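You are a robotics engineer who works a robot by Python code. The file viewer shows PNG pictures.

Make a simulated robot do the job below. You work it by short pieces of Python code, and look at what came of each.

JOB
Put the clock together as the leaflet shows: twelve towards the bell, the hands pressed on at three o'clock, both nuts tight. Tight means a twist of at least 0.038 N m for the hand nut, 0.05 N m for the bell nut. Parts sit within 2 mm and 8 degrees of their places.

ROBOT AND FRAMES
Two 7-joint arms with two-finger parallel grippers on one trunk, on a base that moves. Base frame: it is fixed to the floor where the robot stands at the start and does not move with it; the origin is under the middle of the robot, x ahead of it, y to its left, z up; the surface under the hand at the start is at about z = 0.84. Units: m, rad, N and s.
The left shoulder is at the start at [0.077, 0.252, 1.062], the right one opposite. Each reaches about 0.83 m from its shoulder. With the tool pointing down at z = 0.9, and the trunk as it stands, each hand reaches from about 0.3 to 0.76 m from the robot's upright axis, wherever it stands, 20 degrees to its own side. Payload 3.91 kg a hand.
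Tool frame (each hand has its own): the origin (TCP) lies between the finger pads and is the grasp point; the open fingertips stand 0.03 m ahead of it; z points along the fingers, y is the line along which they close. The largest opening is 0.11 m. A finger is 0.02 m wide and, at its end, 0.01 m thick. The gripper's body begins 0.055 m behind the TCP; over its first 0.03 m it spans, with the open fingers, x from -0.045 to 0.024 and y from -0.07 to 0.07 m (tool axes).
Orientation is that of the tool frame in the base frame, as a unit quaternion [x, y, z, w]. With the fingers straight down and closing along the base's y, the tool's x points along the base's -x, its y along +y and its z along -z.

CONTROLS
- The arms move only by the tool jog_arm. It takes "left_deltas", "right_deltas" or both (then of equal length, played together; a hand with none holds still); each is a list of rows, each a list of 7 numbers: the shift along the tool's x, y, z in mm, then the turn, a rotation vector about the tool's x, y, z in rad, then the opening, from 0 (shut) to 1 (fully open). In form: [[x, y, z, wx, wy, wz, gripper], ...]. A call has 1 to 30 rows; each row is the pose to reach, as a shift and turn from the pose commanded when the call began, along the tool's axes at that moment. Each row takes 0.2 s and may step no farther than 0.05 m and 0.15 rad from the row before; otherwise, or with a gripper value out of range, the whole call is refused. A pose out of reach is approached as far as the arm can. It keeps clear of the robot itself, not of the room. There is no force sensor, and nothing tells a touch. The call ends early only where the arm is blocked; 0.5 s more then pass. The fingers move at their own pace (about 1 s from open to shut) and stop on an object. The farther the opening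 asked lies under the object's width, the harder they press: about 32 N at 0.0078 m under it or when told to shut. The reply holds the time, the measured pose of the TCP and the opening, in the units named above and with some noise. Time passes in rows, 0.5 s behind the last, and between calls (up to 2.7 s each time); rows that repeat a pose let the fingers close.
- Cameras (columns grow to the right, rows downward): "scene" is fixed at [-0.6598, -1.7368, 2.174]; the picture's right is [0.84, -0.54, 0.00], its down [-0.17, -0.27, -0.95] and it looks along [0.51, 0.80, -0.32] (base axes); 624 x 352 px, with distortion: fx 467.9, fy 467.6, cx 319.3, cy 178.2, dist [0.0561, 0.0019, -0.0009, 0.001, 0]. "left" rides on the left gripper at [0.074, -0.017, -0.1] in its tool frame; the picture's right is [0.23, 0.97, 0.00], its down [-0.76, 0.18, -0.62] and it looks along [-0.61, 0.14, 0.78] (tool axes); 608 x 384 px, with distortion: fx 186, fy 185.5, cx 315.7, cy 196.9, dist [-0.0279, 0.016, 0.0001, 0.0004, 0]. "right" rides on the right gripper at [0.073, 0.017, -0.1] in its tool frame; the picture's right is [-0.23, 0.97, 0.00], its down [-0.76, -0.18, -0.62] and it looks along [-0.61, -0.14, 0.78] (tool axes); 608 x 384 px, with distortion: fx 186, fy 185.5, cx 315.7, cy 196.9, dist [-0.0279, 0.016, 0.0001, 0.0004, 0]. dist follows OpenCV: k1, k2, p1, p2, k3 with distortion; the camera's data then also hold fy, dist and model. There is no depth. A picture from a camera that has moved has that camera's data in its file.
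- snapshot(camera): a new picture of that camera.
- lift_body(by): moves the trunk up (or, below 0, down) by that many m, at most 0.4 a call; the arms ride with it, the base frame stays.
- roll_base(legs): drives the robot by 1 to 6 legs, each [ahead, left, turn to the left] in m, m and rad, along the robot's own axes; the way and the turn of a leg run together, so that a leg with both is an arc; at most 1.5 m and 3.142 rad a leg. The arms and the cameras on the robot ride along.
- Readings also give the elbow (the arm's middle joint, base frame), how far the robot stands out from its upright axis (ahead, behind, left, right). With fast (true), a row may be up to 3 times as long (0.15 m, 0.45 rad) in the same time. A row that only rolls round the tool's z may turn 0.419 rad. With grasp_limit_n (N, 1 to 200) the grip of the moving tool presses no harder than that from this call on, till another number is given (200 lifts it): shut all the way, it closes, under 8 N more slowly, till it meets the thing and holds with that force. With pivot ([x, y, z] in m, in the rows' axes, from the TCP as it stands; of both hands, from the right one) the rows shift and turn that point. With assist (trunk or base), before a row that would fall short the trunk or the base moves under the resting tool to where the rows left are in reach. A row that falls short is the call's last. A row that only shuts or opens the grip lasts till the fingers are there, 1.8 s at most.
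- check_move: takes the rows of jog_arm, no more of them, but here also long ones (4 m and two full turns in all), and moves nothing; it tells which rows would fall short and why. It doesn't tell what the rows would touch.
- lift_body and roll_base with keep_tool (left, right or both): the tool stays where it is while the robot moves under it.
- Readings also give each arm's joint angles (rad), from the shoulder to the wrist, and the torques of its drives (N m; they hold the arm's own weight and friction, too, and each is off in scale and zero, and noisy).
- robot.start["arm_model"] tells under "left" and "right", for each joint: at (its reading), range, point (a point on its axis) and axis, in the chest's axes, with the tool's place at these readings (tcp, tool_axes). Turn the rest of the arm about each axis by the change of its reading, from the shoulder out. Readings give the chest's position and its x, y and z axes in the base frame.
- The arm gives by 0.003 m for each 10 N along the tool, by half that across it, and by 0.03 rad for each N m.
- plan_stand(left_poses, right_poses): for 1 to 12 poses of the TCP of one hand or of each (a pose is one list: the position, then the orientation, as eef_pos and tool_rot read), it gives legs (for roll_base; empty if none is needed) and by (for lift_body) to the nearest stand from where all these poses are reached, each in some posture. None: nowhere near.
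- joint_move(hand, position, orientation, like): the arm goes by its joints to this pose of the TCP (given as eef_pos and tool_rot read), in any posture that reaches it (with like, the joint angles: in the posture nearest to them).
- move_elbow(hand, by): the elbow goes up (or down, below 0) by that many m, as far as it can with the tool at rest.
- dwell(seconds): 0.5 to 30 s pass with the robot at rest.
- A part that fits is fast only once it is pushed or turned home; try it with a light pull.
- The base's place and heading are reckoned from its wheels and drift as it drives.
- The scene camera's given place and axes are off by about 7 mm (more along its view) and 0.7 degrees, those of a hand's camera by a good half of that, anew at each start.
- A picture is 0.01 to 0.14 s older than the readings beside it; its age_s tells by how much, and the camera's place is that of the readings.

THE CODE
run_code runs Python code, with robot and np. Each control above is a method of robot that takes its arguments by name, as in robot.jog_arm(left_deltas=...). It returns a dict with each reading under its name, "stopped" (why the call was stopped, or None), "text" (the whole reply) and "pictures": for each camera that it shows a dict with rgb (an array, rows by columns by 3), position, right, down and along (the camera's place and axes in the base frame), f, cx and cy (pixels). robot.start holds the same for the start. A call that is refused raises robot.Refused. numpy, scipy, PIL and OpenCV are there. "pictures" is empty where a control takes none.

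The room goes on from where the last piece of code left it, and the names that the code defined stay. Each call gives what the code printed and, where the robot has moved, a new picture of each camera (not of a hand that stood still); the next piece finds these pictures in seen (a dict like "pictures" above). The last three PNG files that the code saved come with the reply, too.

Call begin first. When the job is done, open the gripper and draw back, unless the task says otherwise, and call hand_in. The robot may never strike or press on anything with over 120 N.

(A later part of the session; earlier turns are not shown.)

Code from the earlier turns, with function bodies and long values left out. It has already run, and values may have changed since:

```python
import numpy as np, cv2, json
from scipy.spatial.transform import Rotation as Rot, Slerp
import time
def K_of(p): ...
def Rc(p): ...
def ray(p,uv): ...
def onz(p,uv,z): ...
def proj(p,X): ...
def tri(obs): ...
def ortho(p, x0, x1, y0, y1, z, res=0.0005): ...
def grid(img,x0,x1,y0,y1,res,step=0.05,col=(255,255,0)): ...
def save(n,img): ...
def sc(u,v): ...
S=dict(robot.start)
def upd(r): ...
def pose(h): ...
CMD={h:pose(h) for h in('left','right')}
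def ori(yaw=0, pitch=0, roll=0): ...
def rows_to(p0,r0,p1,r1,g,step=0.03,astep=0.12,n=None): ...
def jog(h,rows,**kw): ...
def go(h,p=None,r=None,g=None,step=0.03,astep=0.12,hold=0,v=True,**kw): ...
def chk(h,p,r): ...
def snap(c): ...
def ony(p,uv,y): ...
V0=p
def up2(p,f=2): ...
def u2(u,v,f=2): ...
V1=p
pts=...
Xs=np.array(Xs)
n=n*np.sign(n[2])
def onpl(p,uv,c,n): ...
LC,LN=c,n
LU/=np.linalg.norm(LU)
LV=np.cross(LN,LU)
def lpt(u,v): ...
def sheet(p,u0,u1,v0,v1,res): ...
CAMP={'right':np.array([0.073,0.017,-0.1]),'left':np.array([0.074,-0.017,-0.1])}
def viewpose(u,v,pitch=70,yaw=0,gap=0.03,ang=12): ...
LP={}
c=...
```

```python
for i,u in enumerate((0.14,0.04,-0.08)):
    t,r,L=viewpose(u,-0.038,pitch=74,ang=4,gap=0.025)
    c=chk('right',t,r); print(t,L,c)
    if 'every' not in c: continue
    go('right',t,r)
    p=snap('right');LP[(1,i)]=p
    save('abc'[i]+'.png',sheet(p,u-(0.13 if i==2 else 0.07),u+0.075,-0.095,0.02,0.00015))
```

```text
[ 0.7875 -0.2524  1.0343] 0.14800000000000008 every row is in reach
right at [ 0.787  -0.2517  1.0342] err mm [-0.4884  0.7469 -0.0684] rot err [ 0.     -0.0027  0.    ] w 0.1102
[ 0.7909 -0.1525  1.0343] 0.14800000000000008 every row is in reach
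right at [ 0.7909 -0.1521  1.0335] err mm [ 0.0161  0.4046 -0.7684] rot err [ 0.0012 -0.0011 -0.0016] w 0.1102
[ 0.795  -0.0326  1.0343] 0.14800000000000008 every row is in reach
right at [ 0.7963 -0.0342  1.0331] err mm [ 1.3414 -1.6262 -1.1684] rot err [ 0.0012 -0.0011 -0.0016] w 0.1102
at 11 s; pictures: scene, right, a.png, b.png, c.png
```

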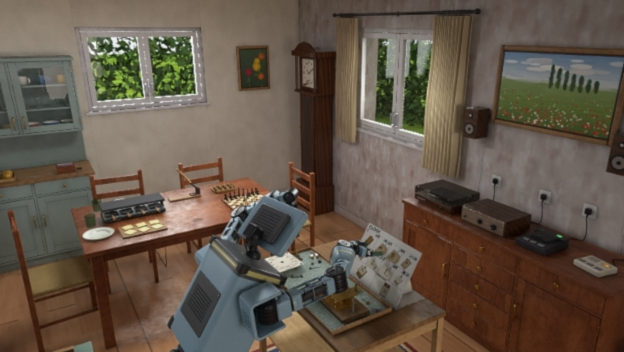

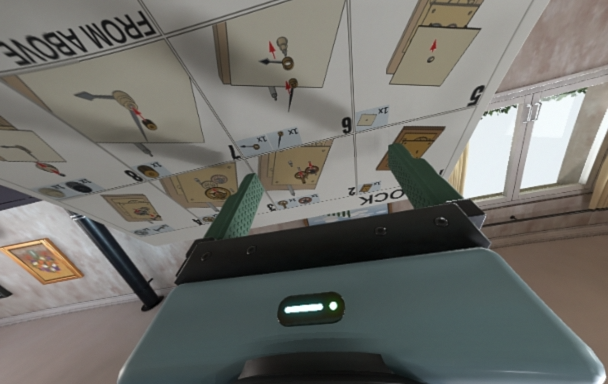

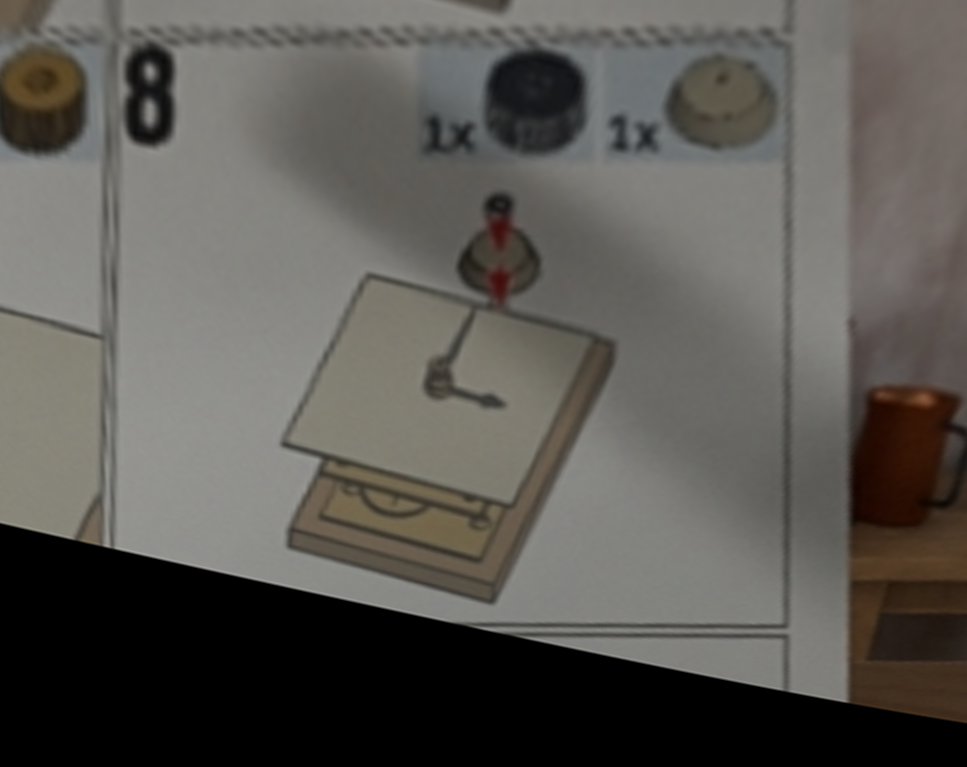

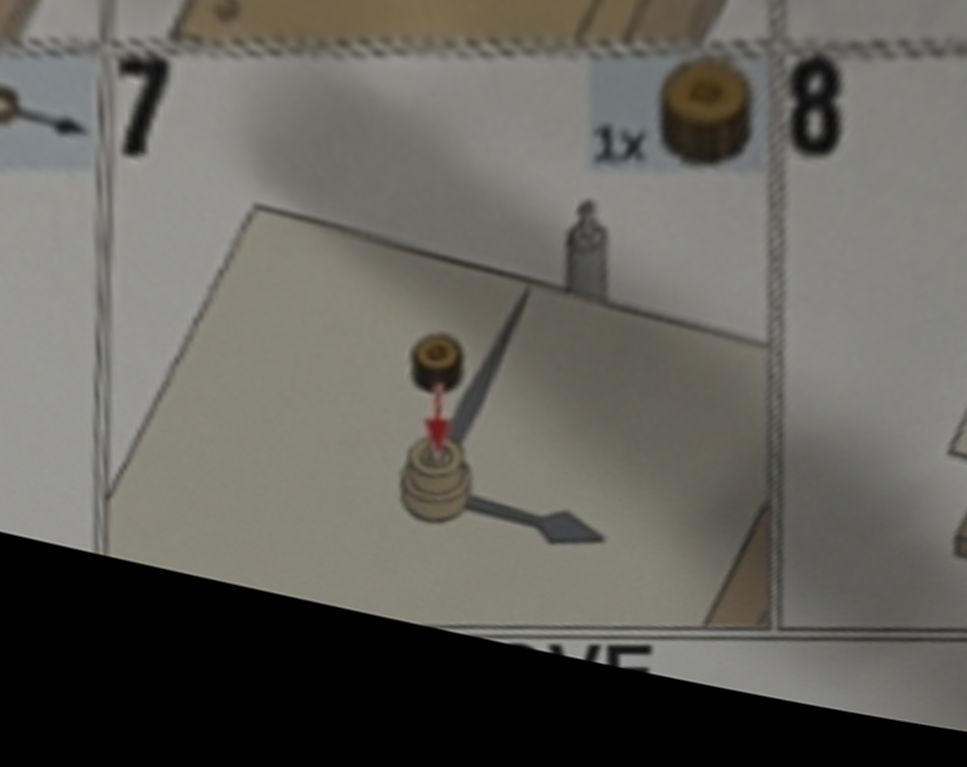

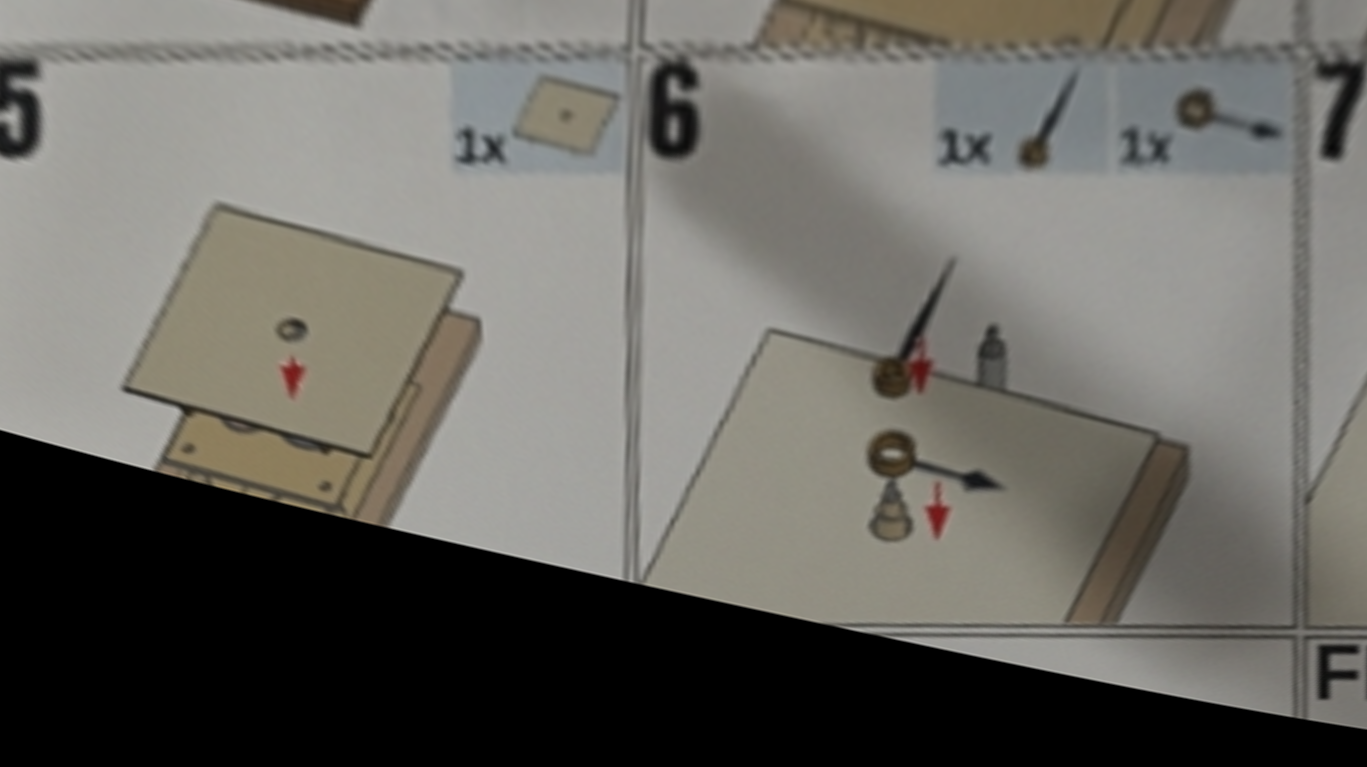

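```python
go('right',[0.74,-0.11,1.02],ori(0,45))
p=snap('right');LP['bot']=p
save('a.png',sheet(p,-0.22,0.21,-0.18,-0.06,0.0003))
go('right',[0.76,-0.2,1.10],ori(0,70))
P4=[]
t,r,L=viewpose(0.148,0.056,pitch=84,ang=0,gap=0.02);print(t,L,chk('right',t,r))
go('right',t,r)
for k in range(3): P4.append(snap('right'))
im=np.mean([sheet(p,0.105,0.175,0.01,0.085,0.00007).astype(float) for p in P4],0)
save('b.png',np.clip(im*1.7,0,255).astype(np.uint8))
```

```text
right at [ 0.7414 -0.1096  1.0208] err mm [1.4 0.4 0.8] rot err [ 0.0037 -0.005   0.0015] w 0.1102
right at [ 0.7599 -0.2005  1.1015] err mm [-0.1 -0.5  1.5] rot err [-0.0011 -0.0037  0.0016] w 0.1102
[ 0.8413 -0.264   1.1185] 0.12800000000000006 every row is in reach
right at [ 0.843  -0.2624  1.1181] err mm [ 1.6903  1.5911 -0.4317] rot err [-0.0012  0.0028  0.0043] w 0.1102
at 15 s; pictures: scene, right, a.png, b.png
```

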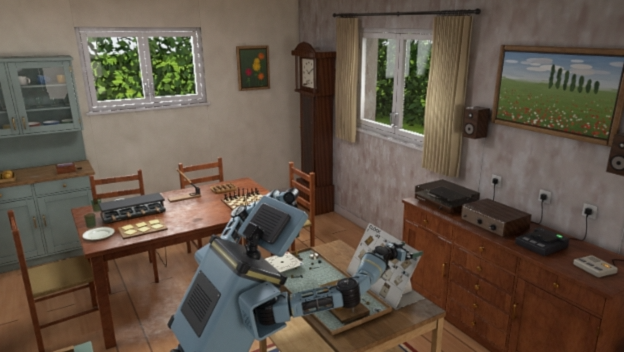

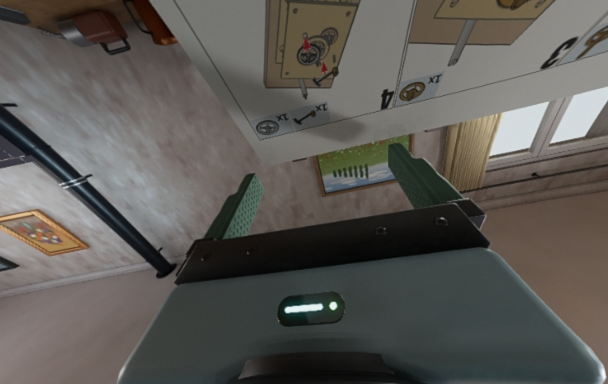

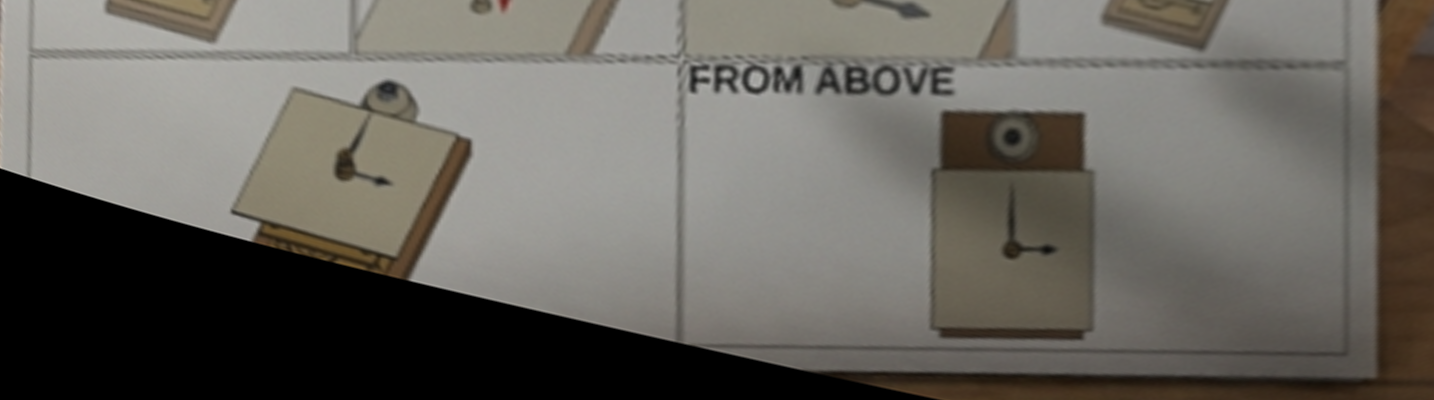

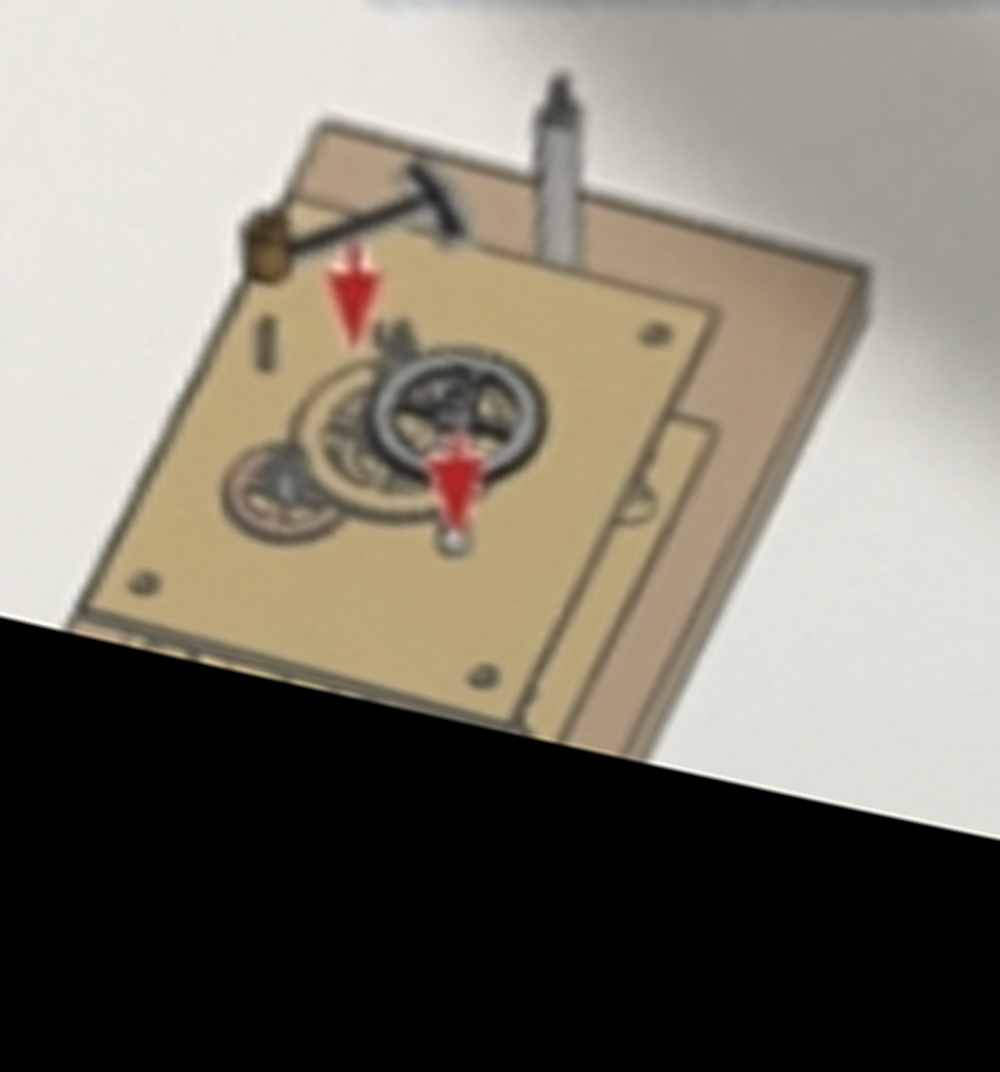

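```python
go('right',[0.70,-0.18,1.12],ori(0,50))
go('right',[0.56,-0.12,1.05],ori(0,0))
p=snap('right');M=[p]
save('a.png',up2(p))
a=(0.42,0.70,-0.32,0.02)
save('b.png',grid(ortho(p,*a,0.92,0.0003),*a,0.0003,0.02))
print(S['right_joint angles'],S['right_elbow'])
```

```text
right at [ 0.6991 -0.1792  1.1186] err mm [-0.9  0.8 -1.4] rot err [ 0.0008 -0.001  -0.0018] w 0.1102
right at [ 0.5599 -0.1201  1.0498] err mm [-0.1 -0.1 -0.2] rot err [-0.002  0.    -0.002] w 0.1102
[2.457, 0.41, -1.52, 1.386, -1.309, 1.798, -2.128] [0.3771, -0.3564, 1.1614]
at 19 s; pictures: scene, right, a.png, b.png
```

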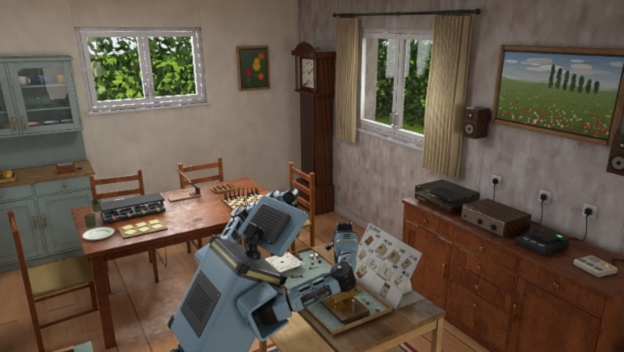

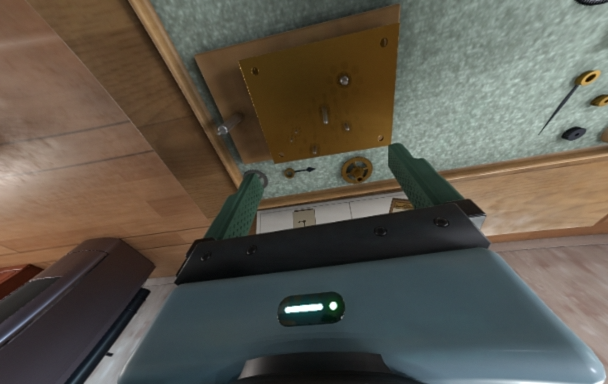

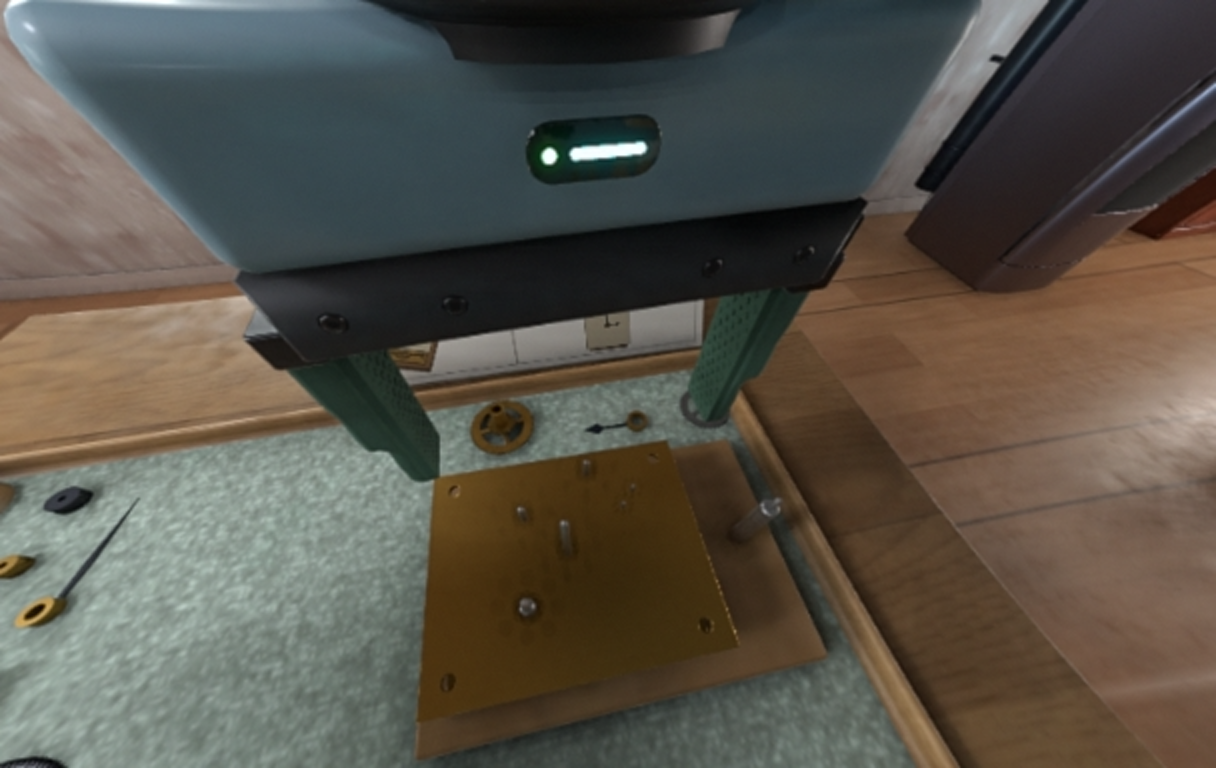

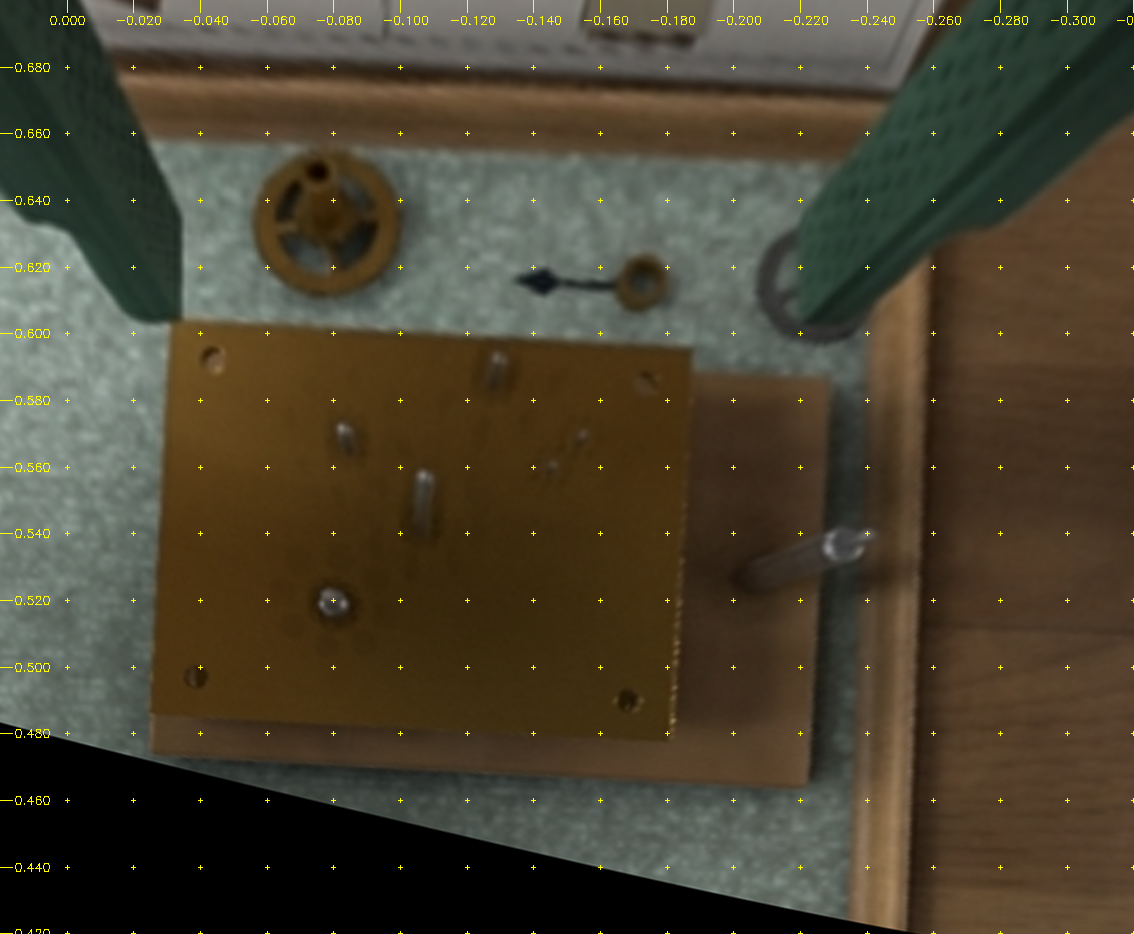

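```python
for k in range(8):
    t0=time.time();r=upd(robot.snapshot(camera='right'));p=r['pictures']['right']
    print(round(time.time()-t0,2),r['time_s'],r['right_eef_pos'],r['right_tool_rot'],p['position'],p['right'],p['along'],r['right_joint angles'])
print(r['text'])
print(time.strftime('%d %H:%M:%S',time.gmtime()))
import os;print(os.cpu_count(),cv2.__version__,os.listdir('.'))
```

```text
Traceback (most recent call last):
  File "code12", line 4, in <module>
    print(round(time.time()-t0,2),r['time_s'],r['right_eef_pos'],r['right_tool_rot'],p['position'],p['right'],p['along'],r['right_joint angles'])
                                  ~^^^^^^^^^^
KeyError: 'time_s'
at 19 s; pictures: none, as the robot has not moved
```

```python
print(r.keys(), r['text'])
for k in range(6):
    t0=time.time();p=snap('right');t1=time.time()
    r=upd(robot.dwell(seconds=0.5))
    print(round(t1-t0,2),round(time.time()-t1,2),r['time_s'],r['right_eef_pos'],r['right_tool_rot'],p['position'],p['right'],p['along'],r['right_joint angles'])
import os;print(os.cpu_count(),cv2.__version__,os.listdir('.'))
```

```text
dict_keys(['stopped', 'text', 'taken', 'pictures']) taken
1.14 0.36 19.7 [0.5593, -0.121, 1.0494] [0.0, 1.0, 0.002, 0.0] [ 0.4882 -0.1029  1.1497] [ 0.2298  0.9733 -0.0007] [ 0.6076 -0.1441 -0.7811] [2.456, 0.41, -1.518, 1.382, -1.307, 1.796, -2.129]
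1.31 0.32 20.2 [0.5594, -0.1211, 1.0494] [0.0, 1.0, 0.002, 0.0] [ 0.4881 -0.1023  1.1494] [0.2283 0.9736 0.0035] [ 0.6054 -0.1391 -0.7838] [2.456, 0.41, -1.518, 1.382, -1.309, 1.796, -2.129]
1.08 0.4 20.7 [0.5594, -0.1211, 1.0494] [0.0, 1.0, 0.002, 0.0] [ 0.4881 -0.1023  1.1494] [0.2284 0.9736 0.0034] [ 0.6056 -0.1393 -0.7835] [2.456, 0.41, -1.518, 1.382, -1.309, 1.796, -2.129]
1.05 0.31 21.2 [0.5594, -0.1211, 1.0494] [0.0, 1.0, 0.002, 0.0] [ 0.4881 -0.1023  1.1494] [0.2284 0.9736 0.0035] [ 0.6057 -0.1393 -0.7835] [2.456, 0.41, -1.518, 1.382, -1.309, 1.796, -2.129]
1.0 0.36 21.7 [0.5594, -0.1211, 1.0494] [0.0, 1.0, 0.002, 0.0] [ 0.4881 -0.1023  1.1494] [0.2284 0.9736 0.0034] [ 0.6057 -0.1393 -0.7835] [2.456, 0.41, -1.518, 1.382, -1.309, 1.796, -2.129]
1.0 0.39 22.2 [0.5594, -0.1211, 1.0494] [0.0, 1.0, 0.002, 0.0] [ 0.4881 -0.1023  1.1494] [0.2284 0.9736 0.0034] [ 0.6057 -0.1393 -0.7835] [2.456, 0.41, -1.518, 1.382, -1.309, 1.796, -2.129]
2 4.12.0 ['now.json', '.link', '.new', 'a.png', '.mark', 'c.png', '.shown', 'printed.txt', 'pics', 'b.png']
at 22 s; pictures: scene
```

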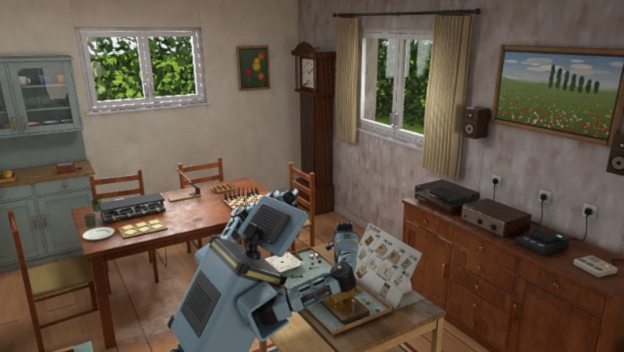

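```python
def view(h,dw=0.6):
    r=upd(robot.dwell(seconds=dw)); p=snap(h)
    p['tcp']=np.array(r[h+'_eef_pos']);p['q']=np.array(r[h+'_tool_rot']);p['h']=h;p['j']=np.array(r[h+'_joint angles']);p['w']=r[h+'_gripper_width']
    return p
go('left',[0.42,0.42,1.15],ori(0,0))
CR=[]
plan=[([0.55,0.08,1.05],ori(0)),([0.55,0.08,0.96],ori(0)),([0.52,0.08,0.96],ori(40)),([0.55,0.06,0.97],ori(-45)),([0.55,0.05,0.96],ori(-90)),([0.55,0.05,1.04],ori(-90)),([0.52,0.06,0.97],ori(-135)),([0.50,0.06,0.97],ori(-180)),([0.50,0.06,1.04],ori(-180))]
for t,r in plan:
    c=chk('right',t,r)
    if 'every' not in c: print(t,c); continue
    go('right',t,r); CR.append(view('right'))
save('a.png',np.vstack([np.hstack([p['rgb'] for p in CR[i:i+3]]) for i in range(0,len(CR)//3*3,3)]))
```

```text
left at [0.4385 0.3941 1.1416] err mm [ 18.5 -25.9  -8.4] rot err [ 0.002 -0.006 -0.002] w 0.11
right at [0.5507 0.0815 1.0502] err mm [0.7 1.5 0.2] rot err [0.002 0.002 0.   ] w 0.1102
right at [0.5493 0.0811 0.9594] err mm [-0.7  1.1 -0.6] rot err [0.002 0.    0.   ] w 0.1102
right at [0.5201 0.0806 0.9597] err mm [ 0.1  0.6 -0.3] rot err [ 0.0051 -0.0024  0.0061] w 0.1102
right at [0.5511 0.0591 0.9707] err mm [ 1.1 -0.9  0.7] rot err [ 0.0011 -0.0026 -0.005 ] w 0.1102
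right at [0.5502 0.0502 0.96  ] err mm [0.2 0.2 0. ] rot err [-0.0014 -0.0014 -0.0028] w 0.1102
right at [0.5481 0.05   1.0405] err mm [-1.9  0.   0.5] rot err [ 0.     -0.0028  0.0028] w 0.1102
right at [0.5196 0.0591 0.9698] err mm [-0.4 -0.9 -0.2] rot err [0.0011 0.0026 0.0005] w 0.1102
right at [0.4998 0.0587 0.9704] err mm [-0.2 -1.3  0.4] rot err [ 0.006 -0.002 -0.002] w 0.1102
right at [0.4996 0.0589 1.04  ] err mm [-0.4 -1.1  0. ] rot err [ 0.006  0.    -0.   ] w 0.1102
at 44 s; pictures: scene, right, left, a.png
```

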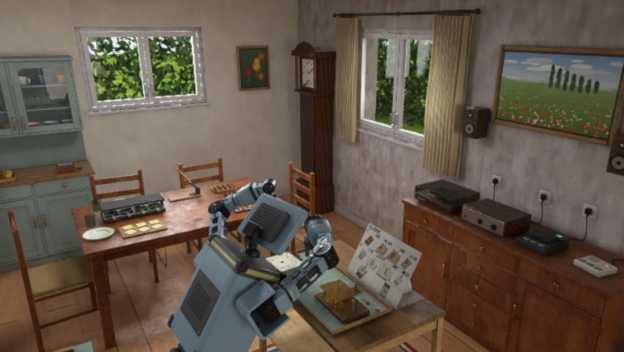

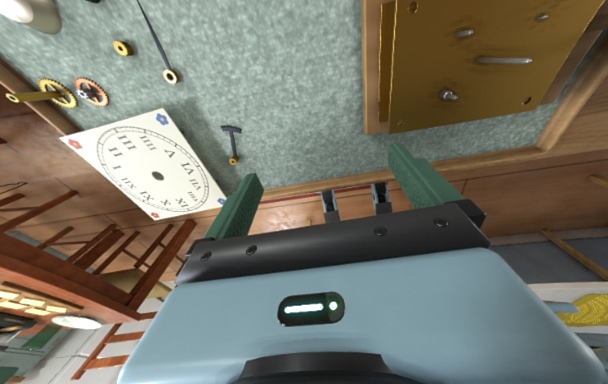

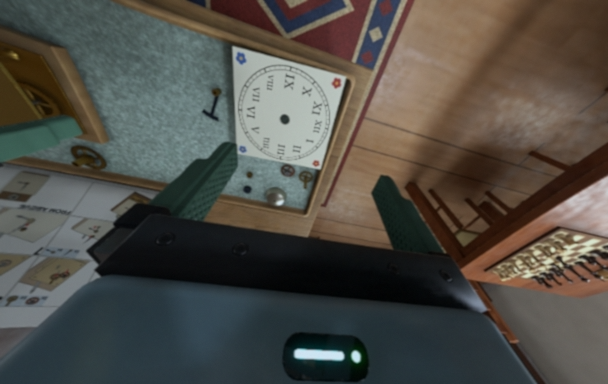

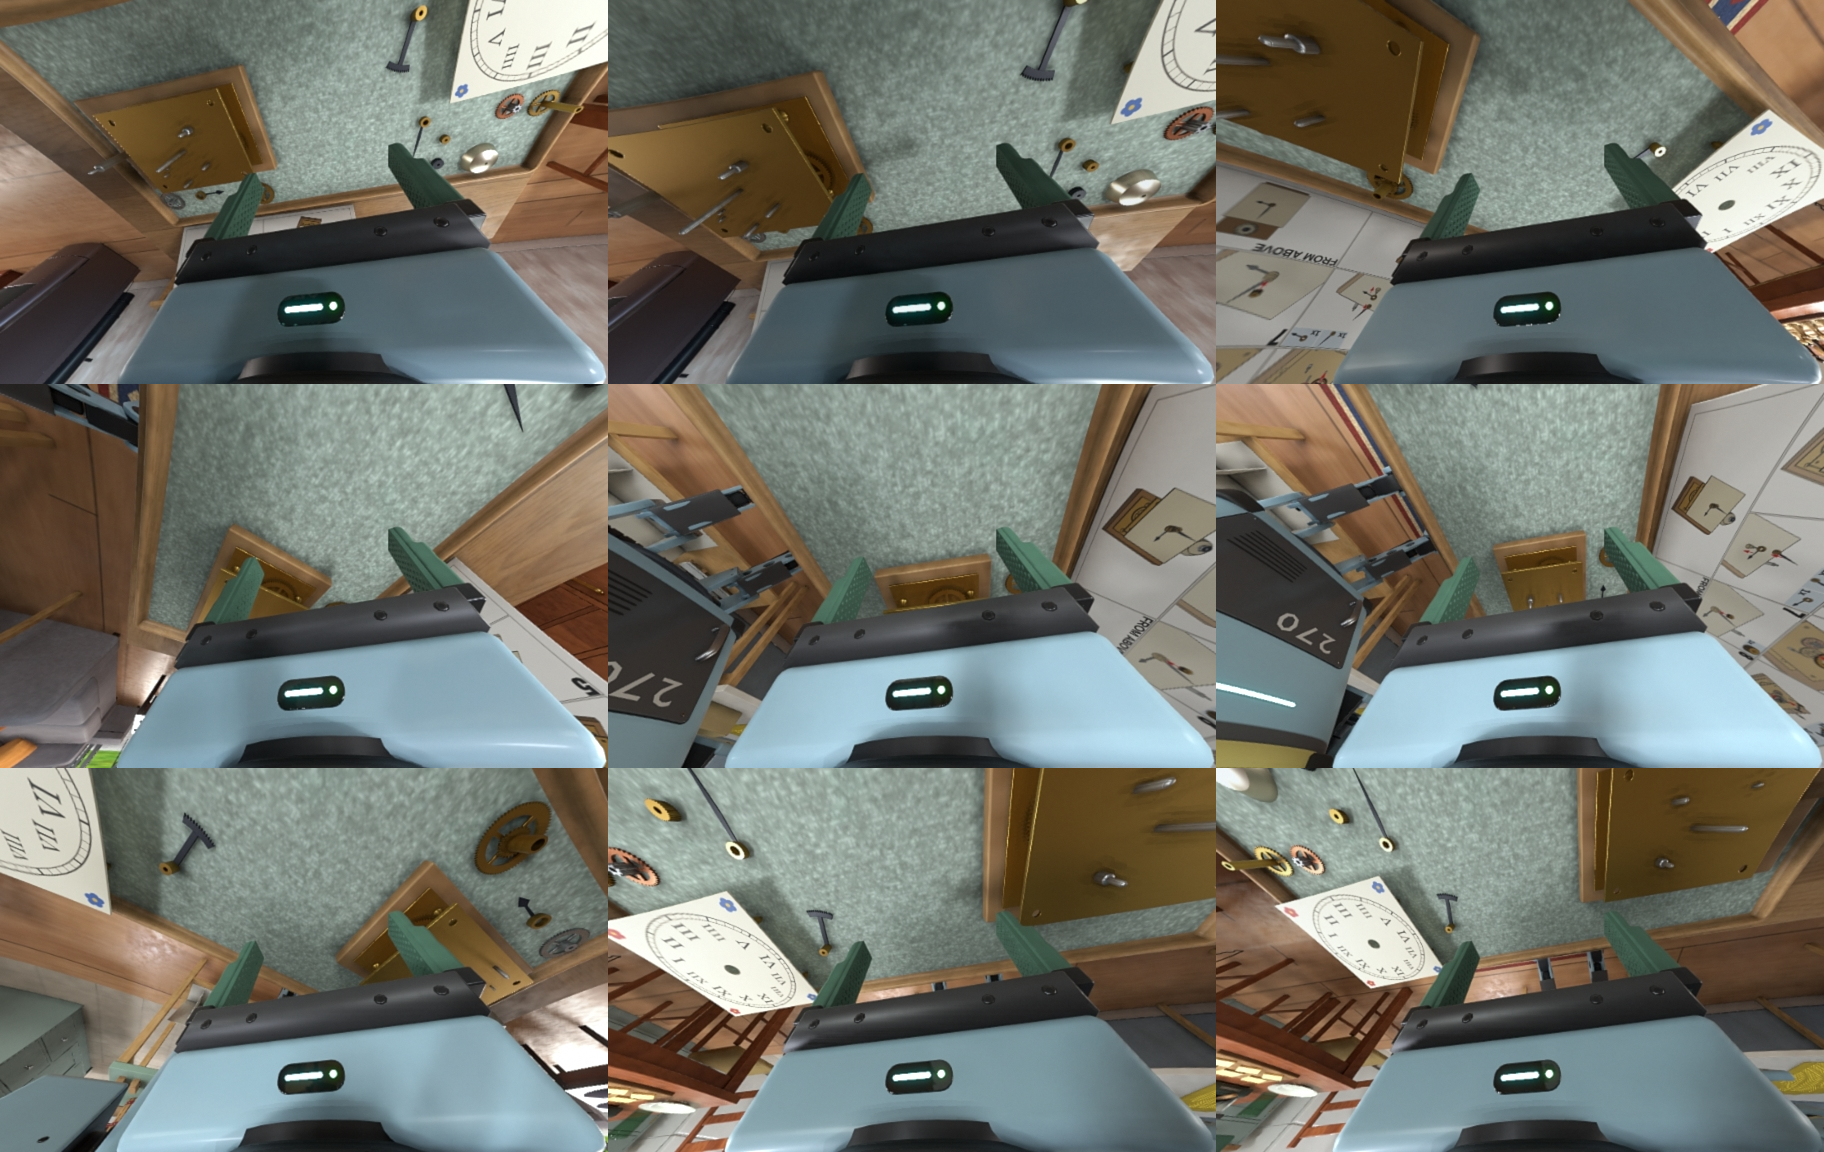

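```python
CMD['left']=pose('left')
plan=[([0.52,0.07,1.0],ori(-180,25)),([0.53,0.08,1.0],ori(-90,25)),([0.56,0.05,0.99],ori(-90,-20)),([0.55,0.08,0.99],ori(-90,0,25)),([0.55,0.08,0.99],ori(-90,0,-20)),([0.58,0.09,0.99],ori(0,20)),([0.55,0.09,0.99],ori(0,0,25)),([0.55,0.09,0.99],ori(0,0,-20)),([0.56,0.09,0.99],ori(0,-20))]
n0=len(CR)
for t,r in plan:
    c=chk('right',t,r)
    if 'every' not in c: print(t,c); continue
    go('right',t,r); CR.append(view('right'))
def mosaic(L,n=3,key=lambda p:p['rgb']):
    L=[key(p) for p in L]
    while len(L)%n: L.append(np.zeros_like(L[0]))
    return np.vstack([np.hstack(L[i:i+n]) for i in range(0,len(L),n)])
save('a.png',mosaic(CR[n0:]))
```

```text
right at [0.5192 0.0708 0.9995] err mm [-0.8  0.8 -0.5] rot err [-0.0024  0.0032 -0.0015] w 0.1102
[0.53, 0.08, 1.0] right hand would fall short: row 1, 2, 3, 4, 5, 6, 7, 8, 9, 10, 11 (row 1: the arm would meet the robot's body; short by 0.001 m and 0.14 rad; no clear posture reaches the last pose from here; it does with the base 0.071 m ahead and 0.071 to the left; it does with the tool turned by [0.262, 0.0, 0.0] rad about the base axes; with assist the robot looks for a place from which the rows are in reach)
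right at [0.5599 0.0499 0.9901] err mm [-0.1 -0.1  0.1] rot err [ 0.0049 -0.007  -0.0012] w 0.1102
right at [0.5501 0.0806 0.99  ] err mm [0.1 0.6 0. ] rot err [ 0.     -0.0056 -0.    ] w 0.1102
[0.55, 0.08, 0.99] right hand would fall short: row 6 (row 6: the arm would meet the robot's body; short by 0.0 m and 0.175 rad; no clear posture reaches the last pose from here; it does with the base 0.1 m ahead and 0.0 to the left; it does with the tool turned by [0.175, -0.192, -0.07] rad about the base axes; with assist the robot looks for a place from which the rows are in reach)
right at [0.5785 0.0902 0.9903] err mm [-1.5  0.2  0.3] rot err [0.0016 0.0013 0.0023] w 0.1102
right at [0.5509 0.0887 0.9909] err mm [ 0.9 -1.3  0.9] rot err [ 0.0012  0.0043 -0.0011] w 0.1102
[0.55, 0.09, 0.99] right hand would fall short: row 5, 6 (row 5: the arm would meet the robot's body; short by 0.001 m and 0.157 rad; no clear posture reaches the last pose from here; it does with the base 0.071 m ahead and 0.071 to the left; it does with the tool turned by [0.192, -0.175, 0.07] rad about the base axes; with assist the robot looks for a place from which the rows are in reach)
[0.56, 0.09, 0.99] right hand would fall short: row 4 (row 4: the arm would meet the robot's body; short by 0.003 m and 0.175 rad; no clear posture reaches the last pose from here; it does with the base 0.1 m ahead and 0.0 to the left; it does with the tool turned by [0.349, -0.367, -0.122] rad about the base axes; with assist the robot looks for a place from which the rows are in reach)
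at 58 s; pictures: scene, right, a.png
```

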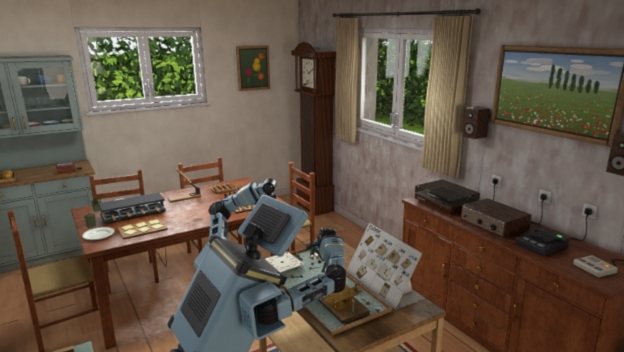

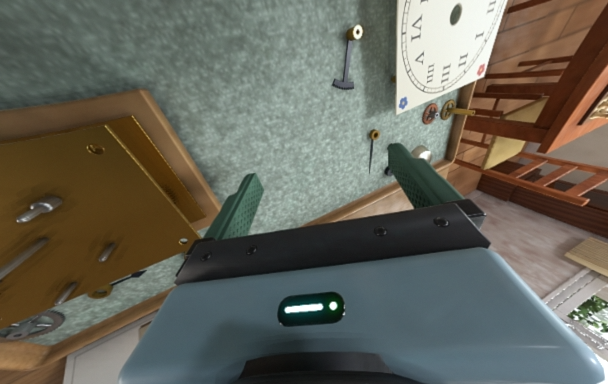

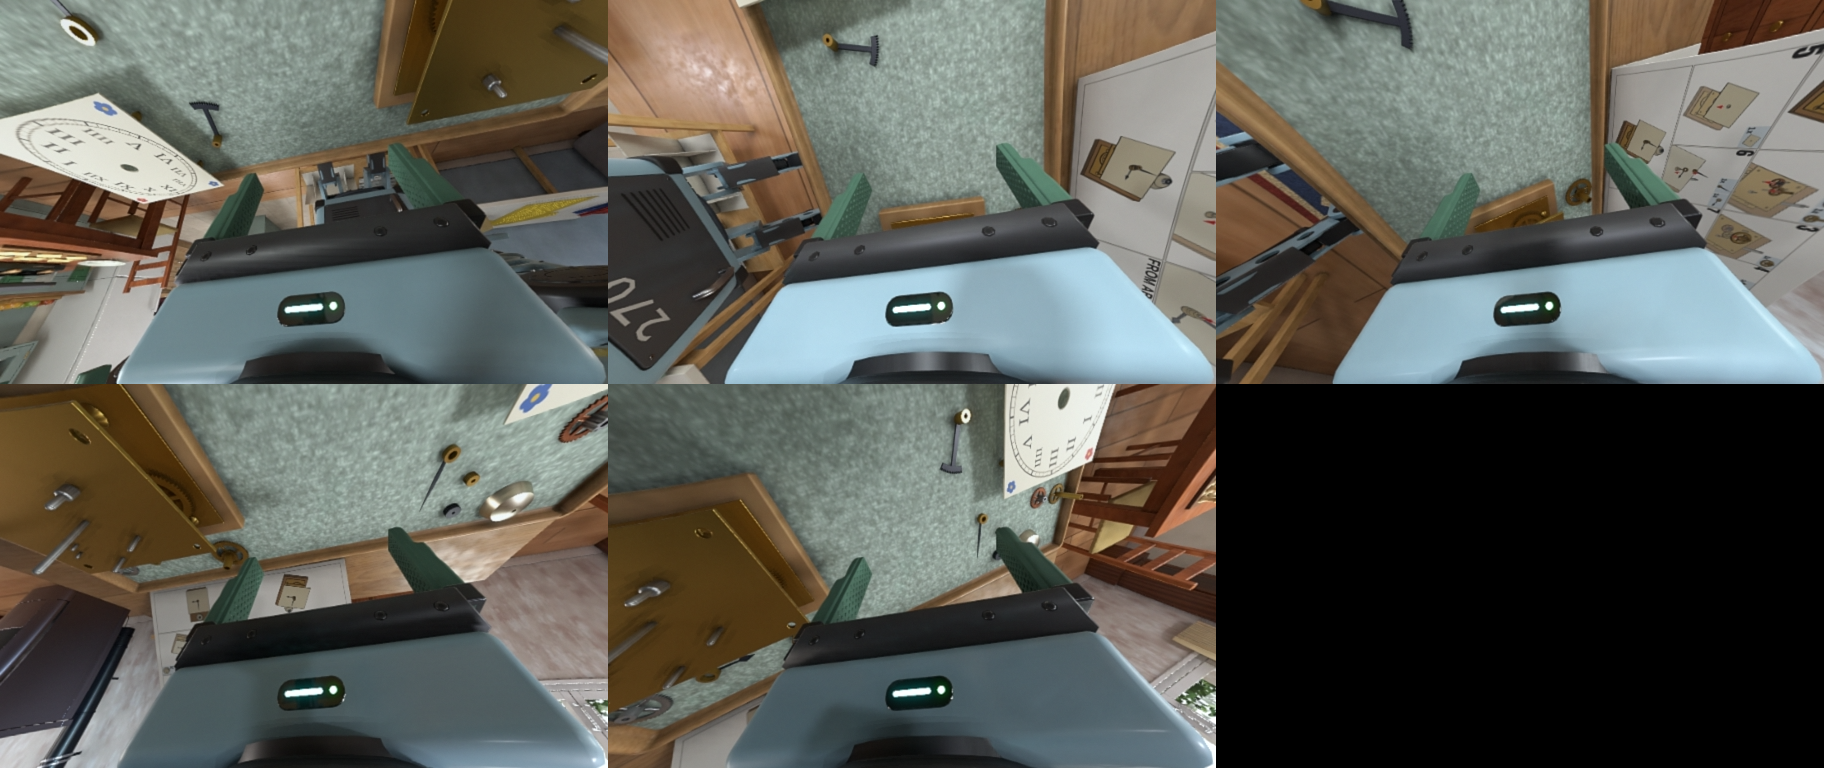

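```python
from scipy.optimize import least_squares
def mount_given(L):
    ts=[];rs=[]
    for p in L:
        R=Rot.from_quat(p['q']); ts.append(R.inv().apply(p['position']-p['tcp'])); rs.append(R.inv()*Rot.from_matrix(Rc(p).T))
    return np.mean(ts,0),Rot.concatenate(rs).mean(),np.std(ts,0)
MG={}
t_,r_,sd=mount_given(CR);MG['right']=(t_,r_);print(t_,sd,r_.as_matrix().T)
def toolpose(p):
    t,r=MG[p['h']]; R=Rot.from_matrix(Rc(p.get('raw',p)).T)*r.inv(); return p['tcp'],R
MASK={}
m=np.full((384,608),255,np.uint8)
cv2.fillPoly(m,[np.array([(105,384),(170,275),(190,235),(240,168),(268,170),(256,228),(400,202),(383,145),(400,138),(432,155),(470,195),(492,205),(497,245),(608,345),(608,384)])],0);MASK['right']=m
m=np.full((384,608),255,np.uint8)
cv2.fillPoly(m,[np.array([(0,350),(80,270),(82,240),(130,200),(190,155),(225,137),(243,142),(215,215),(385,240),(368,180),(390,170),(420,200),(450,245),(490,275),(560,384),(0,384)])],0);MASK['left']=m
def withpose(p,pos,R):
    q=dict(p);M=R.as_matrix();q['position']=pos;q['right'],q['down'],q['along']=M[:,0],M[:,1],M[:,2];return q
def corrected(p,x):
    t,r=MG[p['h']];T,R=toolpose(p)
    q=withpose(p,T+R.apply(t+x[:3]),R*r*Rot.from_rotvec(x[3:6]));q['raw']=p.get('raw',p);q['T']=T;q['R']=R;return q
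def bp(img,s1=1.2,s2=6):
    g=img.astype(np.float32).mean(2);return (cv2.GaussianBlur(g,(0,0),s1)-cv2.GaussianBlur(g,(0,0),s2))/(cv2.GaussianBlur(g,(0,0),s2)+5)
FA=(0.39,0.71,-0.01,0.21);FR=0.0005
def fortho(p,z,A=FA):
    o=ortho(p,*A,z,FR); q=dict(p);q['rgb']=MASK[p['h']]
    mk=ortho(q,*A,z,FR)>250
    return bp(o),mk
def match(o1,m1,o2,m2,srch,hw=20,stride=24,th=0.6):
    out=[]
    H,W=o1.shape
    for r in range(hw+srch,H-hw-srch,stride):
        for c in range(hw+srch,W-hw-srch,stride):
            if not m1[r-hw:r+hw+1,c-hw:c+hw+1].all() or not m2[r-hw-2:r+hw+3,c-hw-2:c+hw+3].all(): continue
            cc=cv2.matchTemplate(o2[r-hw-srch:r+hw+srch+1,c-hw-srch:c+hw+srch+1],o1[r-hw:r+hw+1,c-hw:c+hw+1],cv2.TM_CCOEFF_NORMED)
            _,mx,_,(j,i)=cv2.minMaxLoc(cc)
            if mx<th or i in(0,2*srch) or j in(0,2*srch): continue
            di=0.5*(cc[i-1,j]-cc[i+1,j])/(cc[i-1,j]-2*mx+cc[i+1,j]);dj=0.5*(cc[i,j-1]-cc[i,j+1])/(cc[i,j-1]-2*mx+cc[i,j+1])
            out.append((r,c,r+i-srch+di,c+j-srch+dj,mx))
    return np.array(out).reshape(-1,5)
def rc2w(r,c,z,A=FA): return np.c_[A[1]-r*FR,A[3]-c*FR,np.full(len(r),z)]
def get_pairs(L,z,srch,pairs=None,th=0.6):
    O=[fortho(p,z) for p in L];PR=[]
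    if pairs is None: pairs=[(i,j) for i in range(len(L)) for j in range(i+1,len(L))]
    for i,j in pairs:
        mm=match(*O[i],*O[j],srch,th=th)
        if len(mm)>=5: PR.append((i,j,proj(L[i],rc2w(mm[:,0],mm[:,1],z)),proj(L[j],rc2w(mm[:,2],mm[:,3],z))))
    return PR
def resid(L,PR,z): return np.concatenate([(onz(L[i],a,z)-onz(L[j],b,z))[:,:2].ravel() for i,j,a,b in PR])*1000
x=np.zeros(7);x[6]=0.847
for it,srch in enumerate((24,8)):
    L=[corrected(p,x) for p in CR]
    PR=get_pairs(L,x[6],srch);print(len(PR),sum(len(q[2]) for q in PR))
    f=lambda x:resid([corrected(p,x) for p in CR],PR,x[6])
    so=least_squares(f,x,loss='soft_l1',f_scale=0.5,x_scale=0.001);x=so.x
    print(x,np.median(abs(so.fun)),np.sqrt(np.mean(so.fun**2)))
XR=x.copy()
```

```text
[ 0.073   0.0176 -0.0987] [0.0016 0.0013 0.0007] [[-0.2276  0.9737 -0.0002]
 [-0.7614 -0.1781 -0.6233]
 [-0.607  -0.1418  0.782 ]]
86 14840
[ 0.0043 -0.0041 -0.0105  0.0079  0.0011 -0.0031  0.8466] 0.5661574239836514 0.8018506095948398
91 18963
[ 0.0042 -0.0039 -0.0109  0.0084  0.0004 -0.0033  0.8466] 0.557820160095937 0.7787426190447425
at 58 s; pictures: none, as the robot has not moved
```

```python
for p in CR:
    R=Rot.from_quat(p['q']); print(R.inv().apply(p['position']-p['tcp'])*1000, ((R.inv()*Rot.from_matrix(Rc(p).T))*MG['right'][1].inv()).as_rotvec()*1000, p['j'])
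def corr2(p,x):
    R=Rot.from_matrix(Rc(p).T); Rt=R*MG[p['h']][1].inv()
    return withpose(p,p['position']+Rt.apply(x[:3]),R*Rot.from_rotvec(x[3:6]))
f=lambda x:resid([corr2(p,x) for p in CR],PR,x[6])
so=least_squares(f,XR,loss='soft_l1',f_scale=0.5,x_scale=0.001);x2=so.x
print('cam-based',x2,np.median(abs(so.fun)),np.sqrt(np.mean(so.fun**2)))
```

```text
[ 72.2     17.6951 -98.73  ] [0.8482 0.4723 1.447 ] [ 2.478 -0.164 -1.52   0.867 -1.304  1.778 -2.07 ]
[ 70.2     18.4915 -97.8268] [1.7474 0.1407 1.2984] [ 2.334 -0.105 -1.588  1.044 -1.381  1.634 -1.986]
[ 71.9341  18.5165 -98.7421] [ 0.6494  3.3456 -1.4501] [ 2.318 -0.052 -1.541  1.213 -1.407  1.648 -2.566]
[ 72.7047  18.1788 -99.211 ] [-0.4906 -1.9476  0.8276] [ 2.36  -0.038 -1.588  1.114 -1.361  1.644 -1.196]
[ 74.5901  17.7507 -98.7697] [ 0.7499 -1.1051  1.0287] [ 2.342 -0.005 -1.637  1.166 -1.349  1.593 -0.408]
[ 74.7475  18.7909 -98.7475] [ 2.3468 -0.7901 -0.4323] [ 2.456 -0.042 -1.564  1.049 -1.283  1.726 -0.459]
[ 74.8379  17.5985 -98.6273] [-0.61   -1.6102  0.3617] [ 2.393  0.005 -1.658  1.272 -1.29   1.569  0.469]
[ 73.1303  14.7565 -99.5908] [-1.8965  0.0888 -1.8618] [ 2.449  0.024 -1.719  1.372 -1.227  1.499  1.312]
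[ 75.5309  15.0565 -98.7926] [-2.2761  0.143  -0.6334] [ 2.539  0.009 -1.644  1.278 -1.155  1.623  1.265]
[ 73.3676  16.3468 -97.4831] [ 3.4349  2.3186 -0.6106] [ 2.283 -0.218 -1.436  0.682 -1.18   1.998  1.031]
[ 74.2074  17.957  -99.5565] [-2.5061  0.7424  1.541 ] [ 2.224  0.161 -1.374  1.293 -1.403  1.473 -0.414]
[ 72.449   17.913  -99.6152] [-0.9688 -1.4586  0.0251] [ 2.398 -0.005 -1.592  1.428 -1.74   1.525 -0.134]
[ 70.9935  17.6698 -98.558 ] [-0.6073 -0.9711 -0.3259] [ 2.396 -0.086 -1.609  1.176 -1.634  1.508 -1.876]
[ 70.5905  19.2824 -97.4668] [-0.4213  0.6313 -1.2154] [ 2.217  0.101 -1.377  1.271 -1.384  1.384 -1.957]
cam-based [ 0.0064 -0.0043 -0.0099 -0.0009  0.0015  0.0056  0.8488] 0.4875755073407151 0.8030276021188204
at 58 s; pictures: none, as the robot has not moved
```

```python
def nray(p,uv):
    n=cv2.undistortPointsIter(np.array(uv,float).reshape(-1,1,2),K_of(p),np.array(p['dist'],float),None,None,(3,50,1e-10)).reshape(-1,2)
    return np.c_[n,np.ones(len(n))]
def freefit(L,PR,z,wp=1/0.002,wr=1/0.004,sub=3):
    N=len(L);P0=np.array([p['position'] for p in L]);R0s=Rot.from_matrix([Rc(p).T for p in L])
    I=np.concatenate([np.full(len(a[::sub]),i) for i,j,a,b in PR]);J=np.concatenate([np.full(len(a[::sub]),j) for i,j,a,b in PR])
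    A=np.vstack([nray(L[i],a[::sub]) for i,j,a,b in PR]);B=np.vstack([nray(L[j],b[::sub]) for i,j,a,b in PR])
    def f(v):
        v=v.reshape(N,6);Pp=P0+v[:,:3];Rm=(Rot.from_rotvec(v[:,3:])*R0s).as_matrix()
        def hit(I,A):
            d=np.einsum('nij,nj->ni',Rm[I],A);return (Pp[I]+d*((z-Pp[I,2])/d[:,2])[:,None])[:,:2]
        return np.r_[(hit(I,A)-hit(J,B)).ravel()/0.0003*(np.mean(P0[:,2]-z)/np.mean(Pp[:,2]-z)),v[:,:3].ravel()*wp*0.3,v[:,3:].ravel()*wr*0.3,v[:,:3].mean(0)*1e5,v[:,5].mean()*1e5]
    so=least_squares(f,np.zeros(N*6),loss='soft_l1',x_scale=0.001);v=so.x.reshape(N,6)
    print('free fit med mm',np.median(abs(so.fun[:2*len(I)]))*0.3)
    return [withpose(p,P0[i]+v[i,:3],Rot.from_rotvec(v[i,3:])*R0s[i]) for i,p in enumerate(L)],v
L=[corrected(p,XR) for p in CR]
LF,v=freefit(L,PR,XR[6])
PR=get_pairs(LF,XR[6],4)
LF,v2=freefit(LF,PR,XR[6])
print((v+v2)*1000)
L2=[corr2(p,x2) for p in CR]
print(np.array([np.r_[a['position']-b['position'],(Rot.from_matrix(Rc(a).T)*Rot.from_matrix(Rc(b).T).inv()).as_rotvec()] for a,b in zip(LF,L2)])*1000)
```

```text
free fit med mm 0.03760407761634164
free fit med mm 0.03620884259008929
[[-1.9712 -0.1054  0.4066 -3.6034 -8.761   0.2613]
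 [-0.3525  0.0047 -0.9591 -2.4479 -6.3782  0.1597]
 [-1.8897 -1.0214 -0.0336  1.0863 -7.766  -1.8108]
 [-0.7419  0.9707  0.2614 -7.2576 -3.3886  0.1057]
 [ 0.1441  0.1253  0.0262 -5.2412 -1.3196  0.4678]
 [ 0.9203  1.1799 -0.0098 -4.9245 -2.838  -0.0421]
 [ 1.817   0.0317  0.5704 -1.6976  0.9542  0.6608]
 [ 0.6583 -0.2599  0.3414 -0.3989  0.6449 -0.9364]
 [ 1.294  -0.4674  0.7522 -1.0379  0.2815  0.7838]
 [ 1.2428 -0.5074 -1.921  -1.7986  5.1627  0.5283]
 [ 0.412  -0.2039  0.8018 -3.8559 -1.0566  2.9615]
 [-0.3001 -0.4475  0.4593 -3.5164 -1.8689 -0.6491]
 [ 0.0423 -0.3938 -0.9002 -1.9436 -7.1383 -0.93  ]
 [-1.2756  1.0942  0.2043 -3.0132 -5.1936 -1.5605]]
[[ -0.4739   0.3359   1.3179  -7.7453   1.7903   6.5332]
 [ -0.891   -0.2748   0.8128  -6.5857   4.1748   6.4317]
 [ -0.3834  -0.5439   1.0763  -8.8999  -2.3961   4.4557]
 [  0.3418  -0.4202   0.541   -2.7288   7.0074   6.3681]
 [  0.5035  -3.5974   0.7814   5.2964   2.8477   6.7457]
 [  0.2943  -2.707    0.764    5.6044   1.3479   6.2376]
 [ -0.7168  -2.9599   1.4647   8.7125  -3.5743   6.9007]
 [ -1.6774  -3.1314   0.3948   3.7274  -9.9363   5.2949]
 [ -3.4691  -3.0881   1.616    3.0832 -10.2969   7.0234]
 [ -0.3669  -2.3927   1.3053   4.5562  -5.4058   4.495 ]
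 [  0.2587  -3.5751  -0.2664   6.6712   0.6193  10.3225]
 [ -0.3131  -1.9756   0.3623   3.3637   2.2876   9.5097]
 [ -0.1903  -0.1961   0.0852  -7.9815   3.4071   3.5608]
 [ -1.4238  -1.1577   1.5906  -7.1216   1.7508   8.5742]]
at 58 s; pictures: none, as the robot has not moved
```

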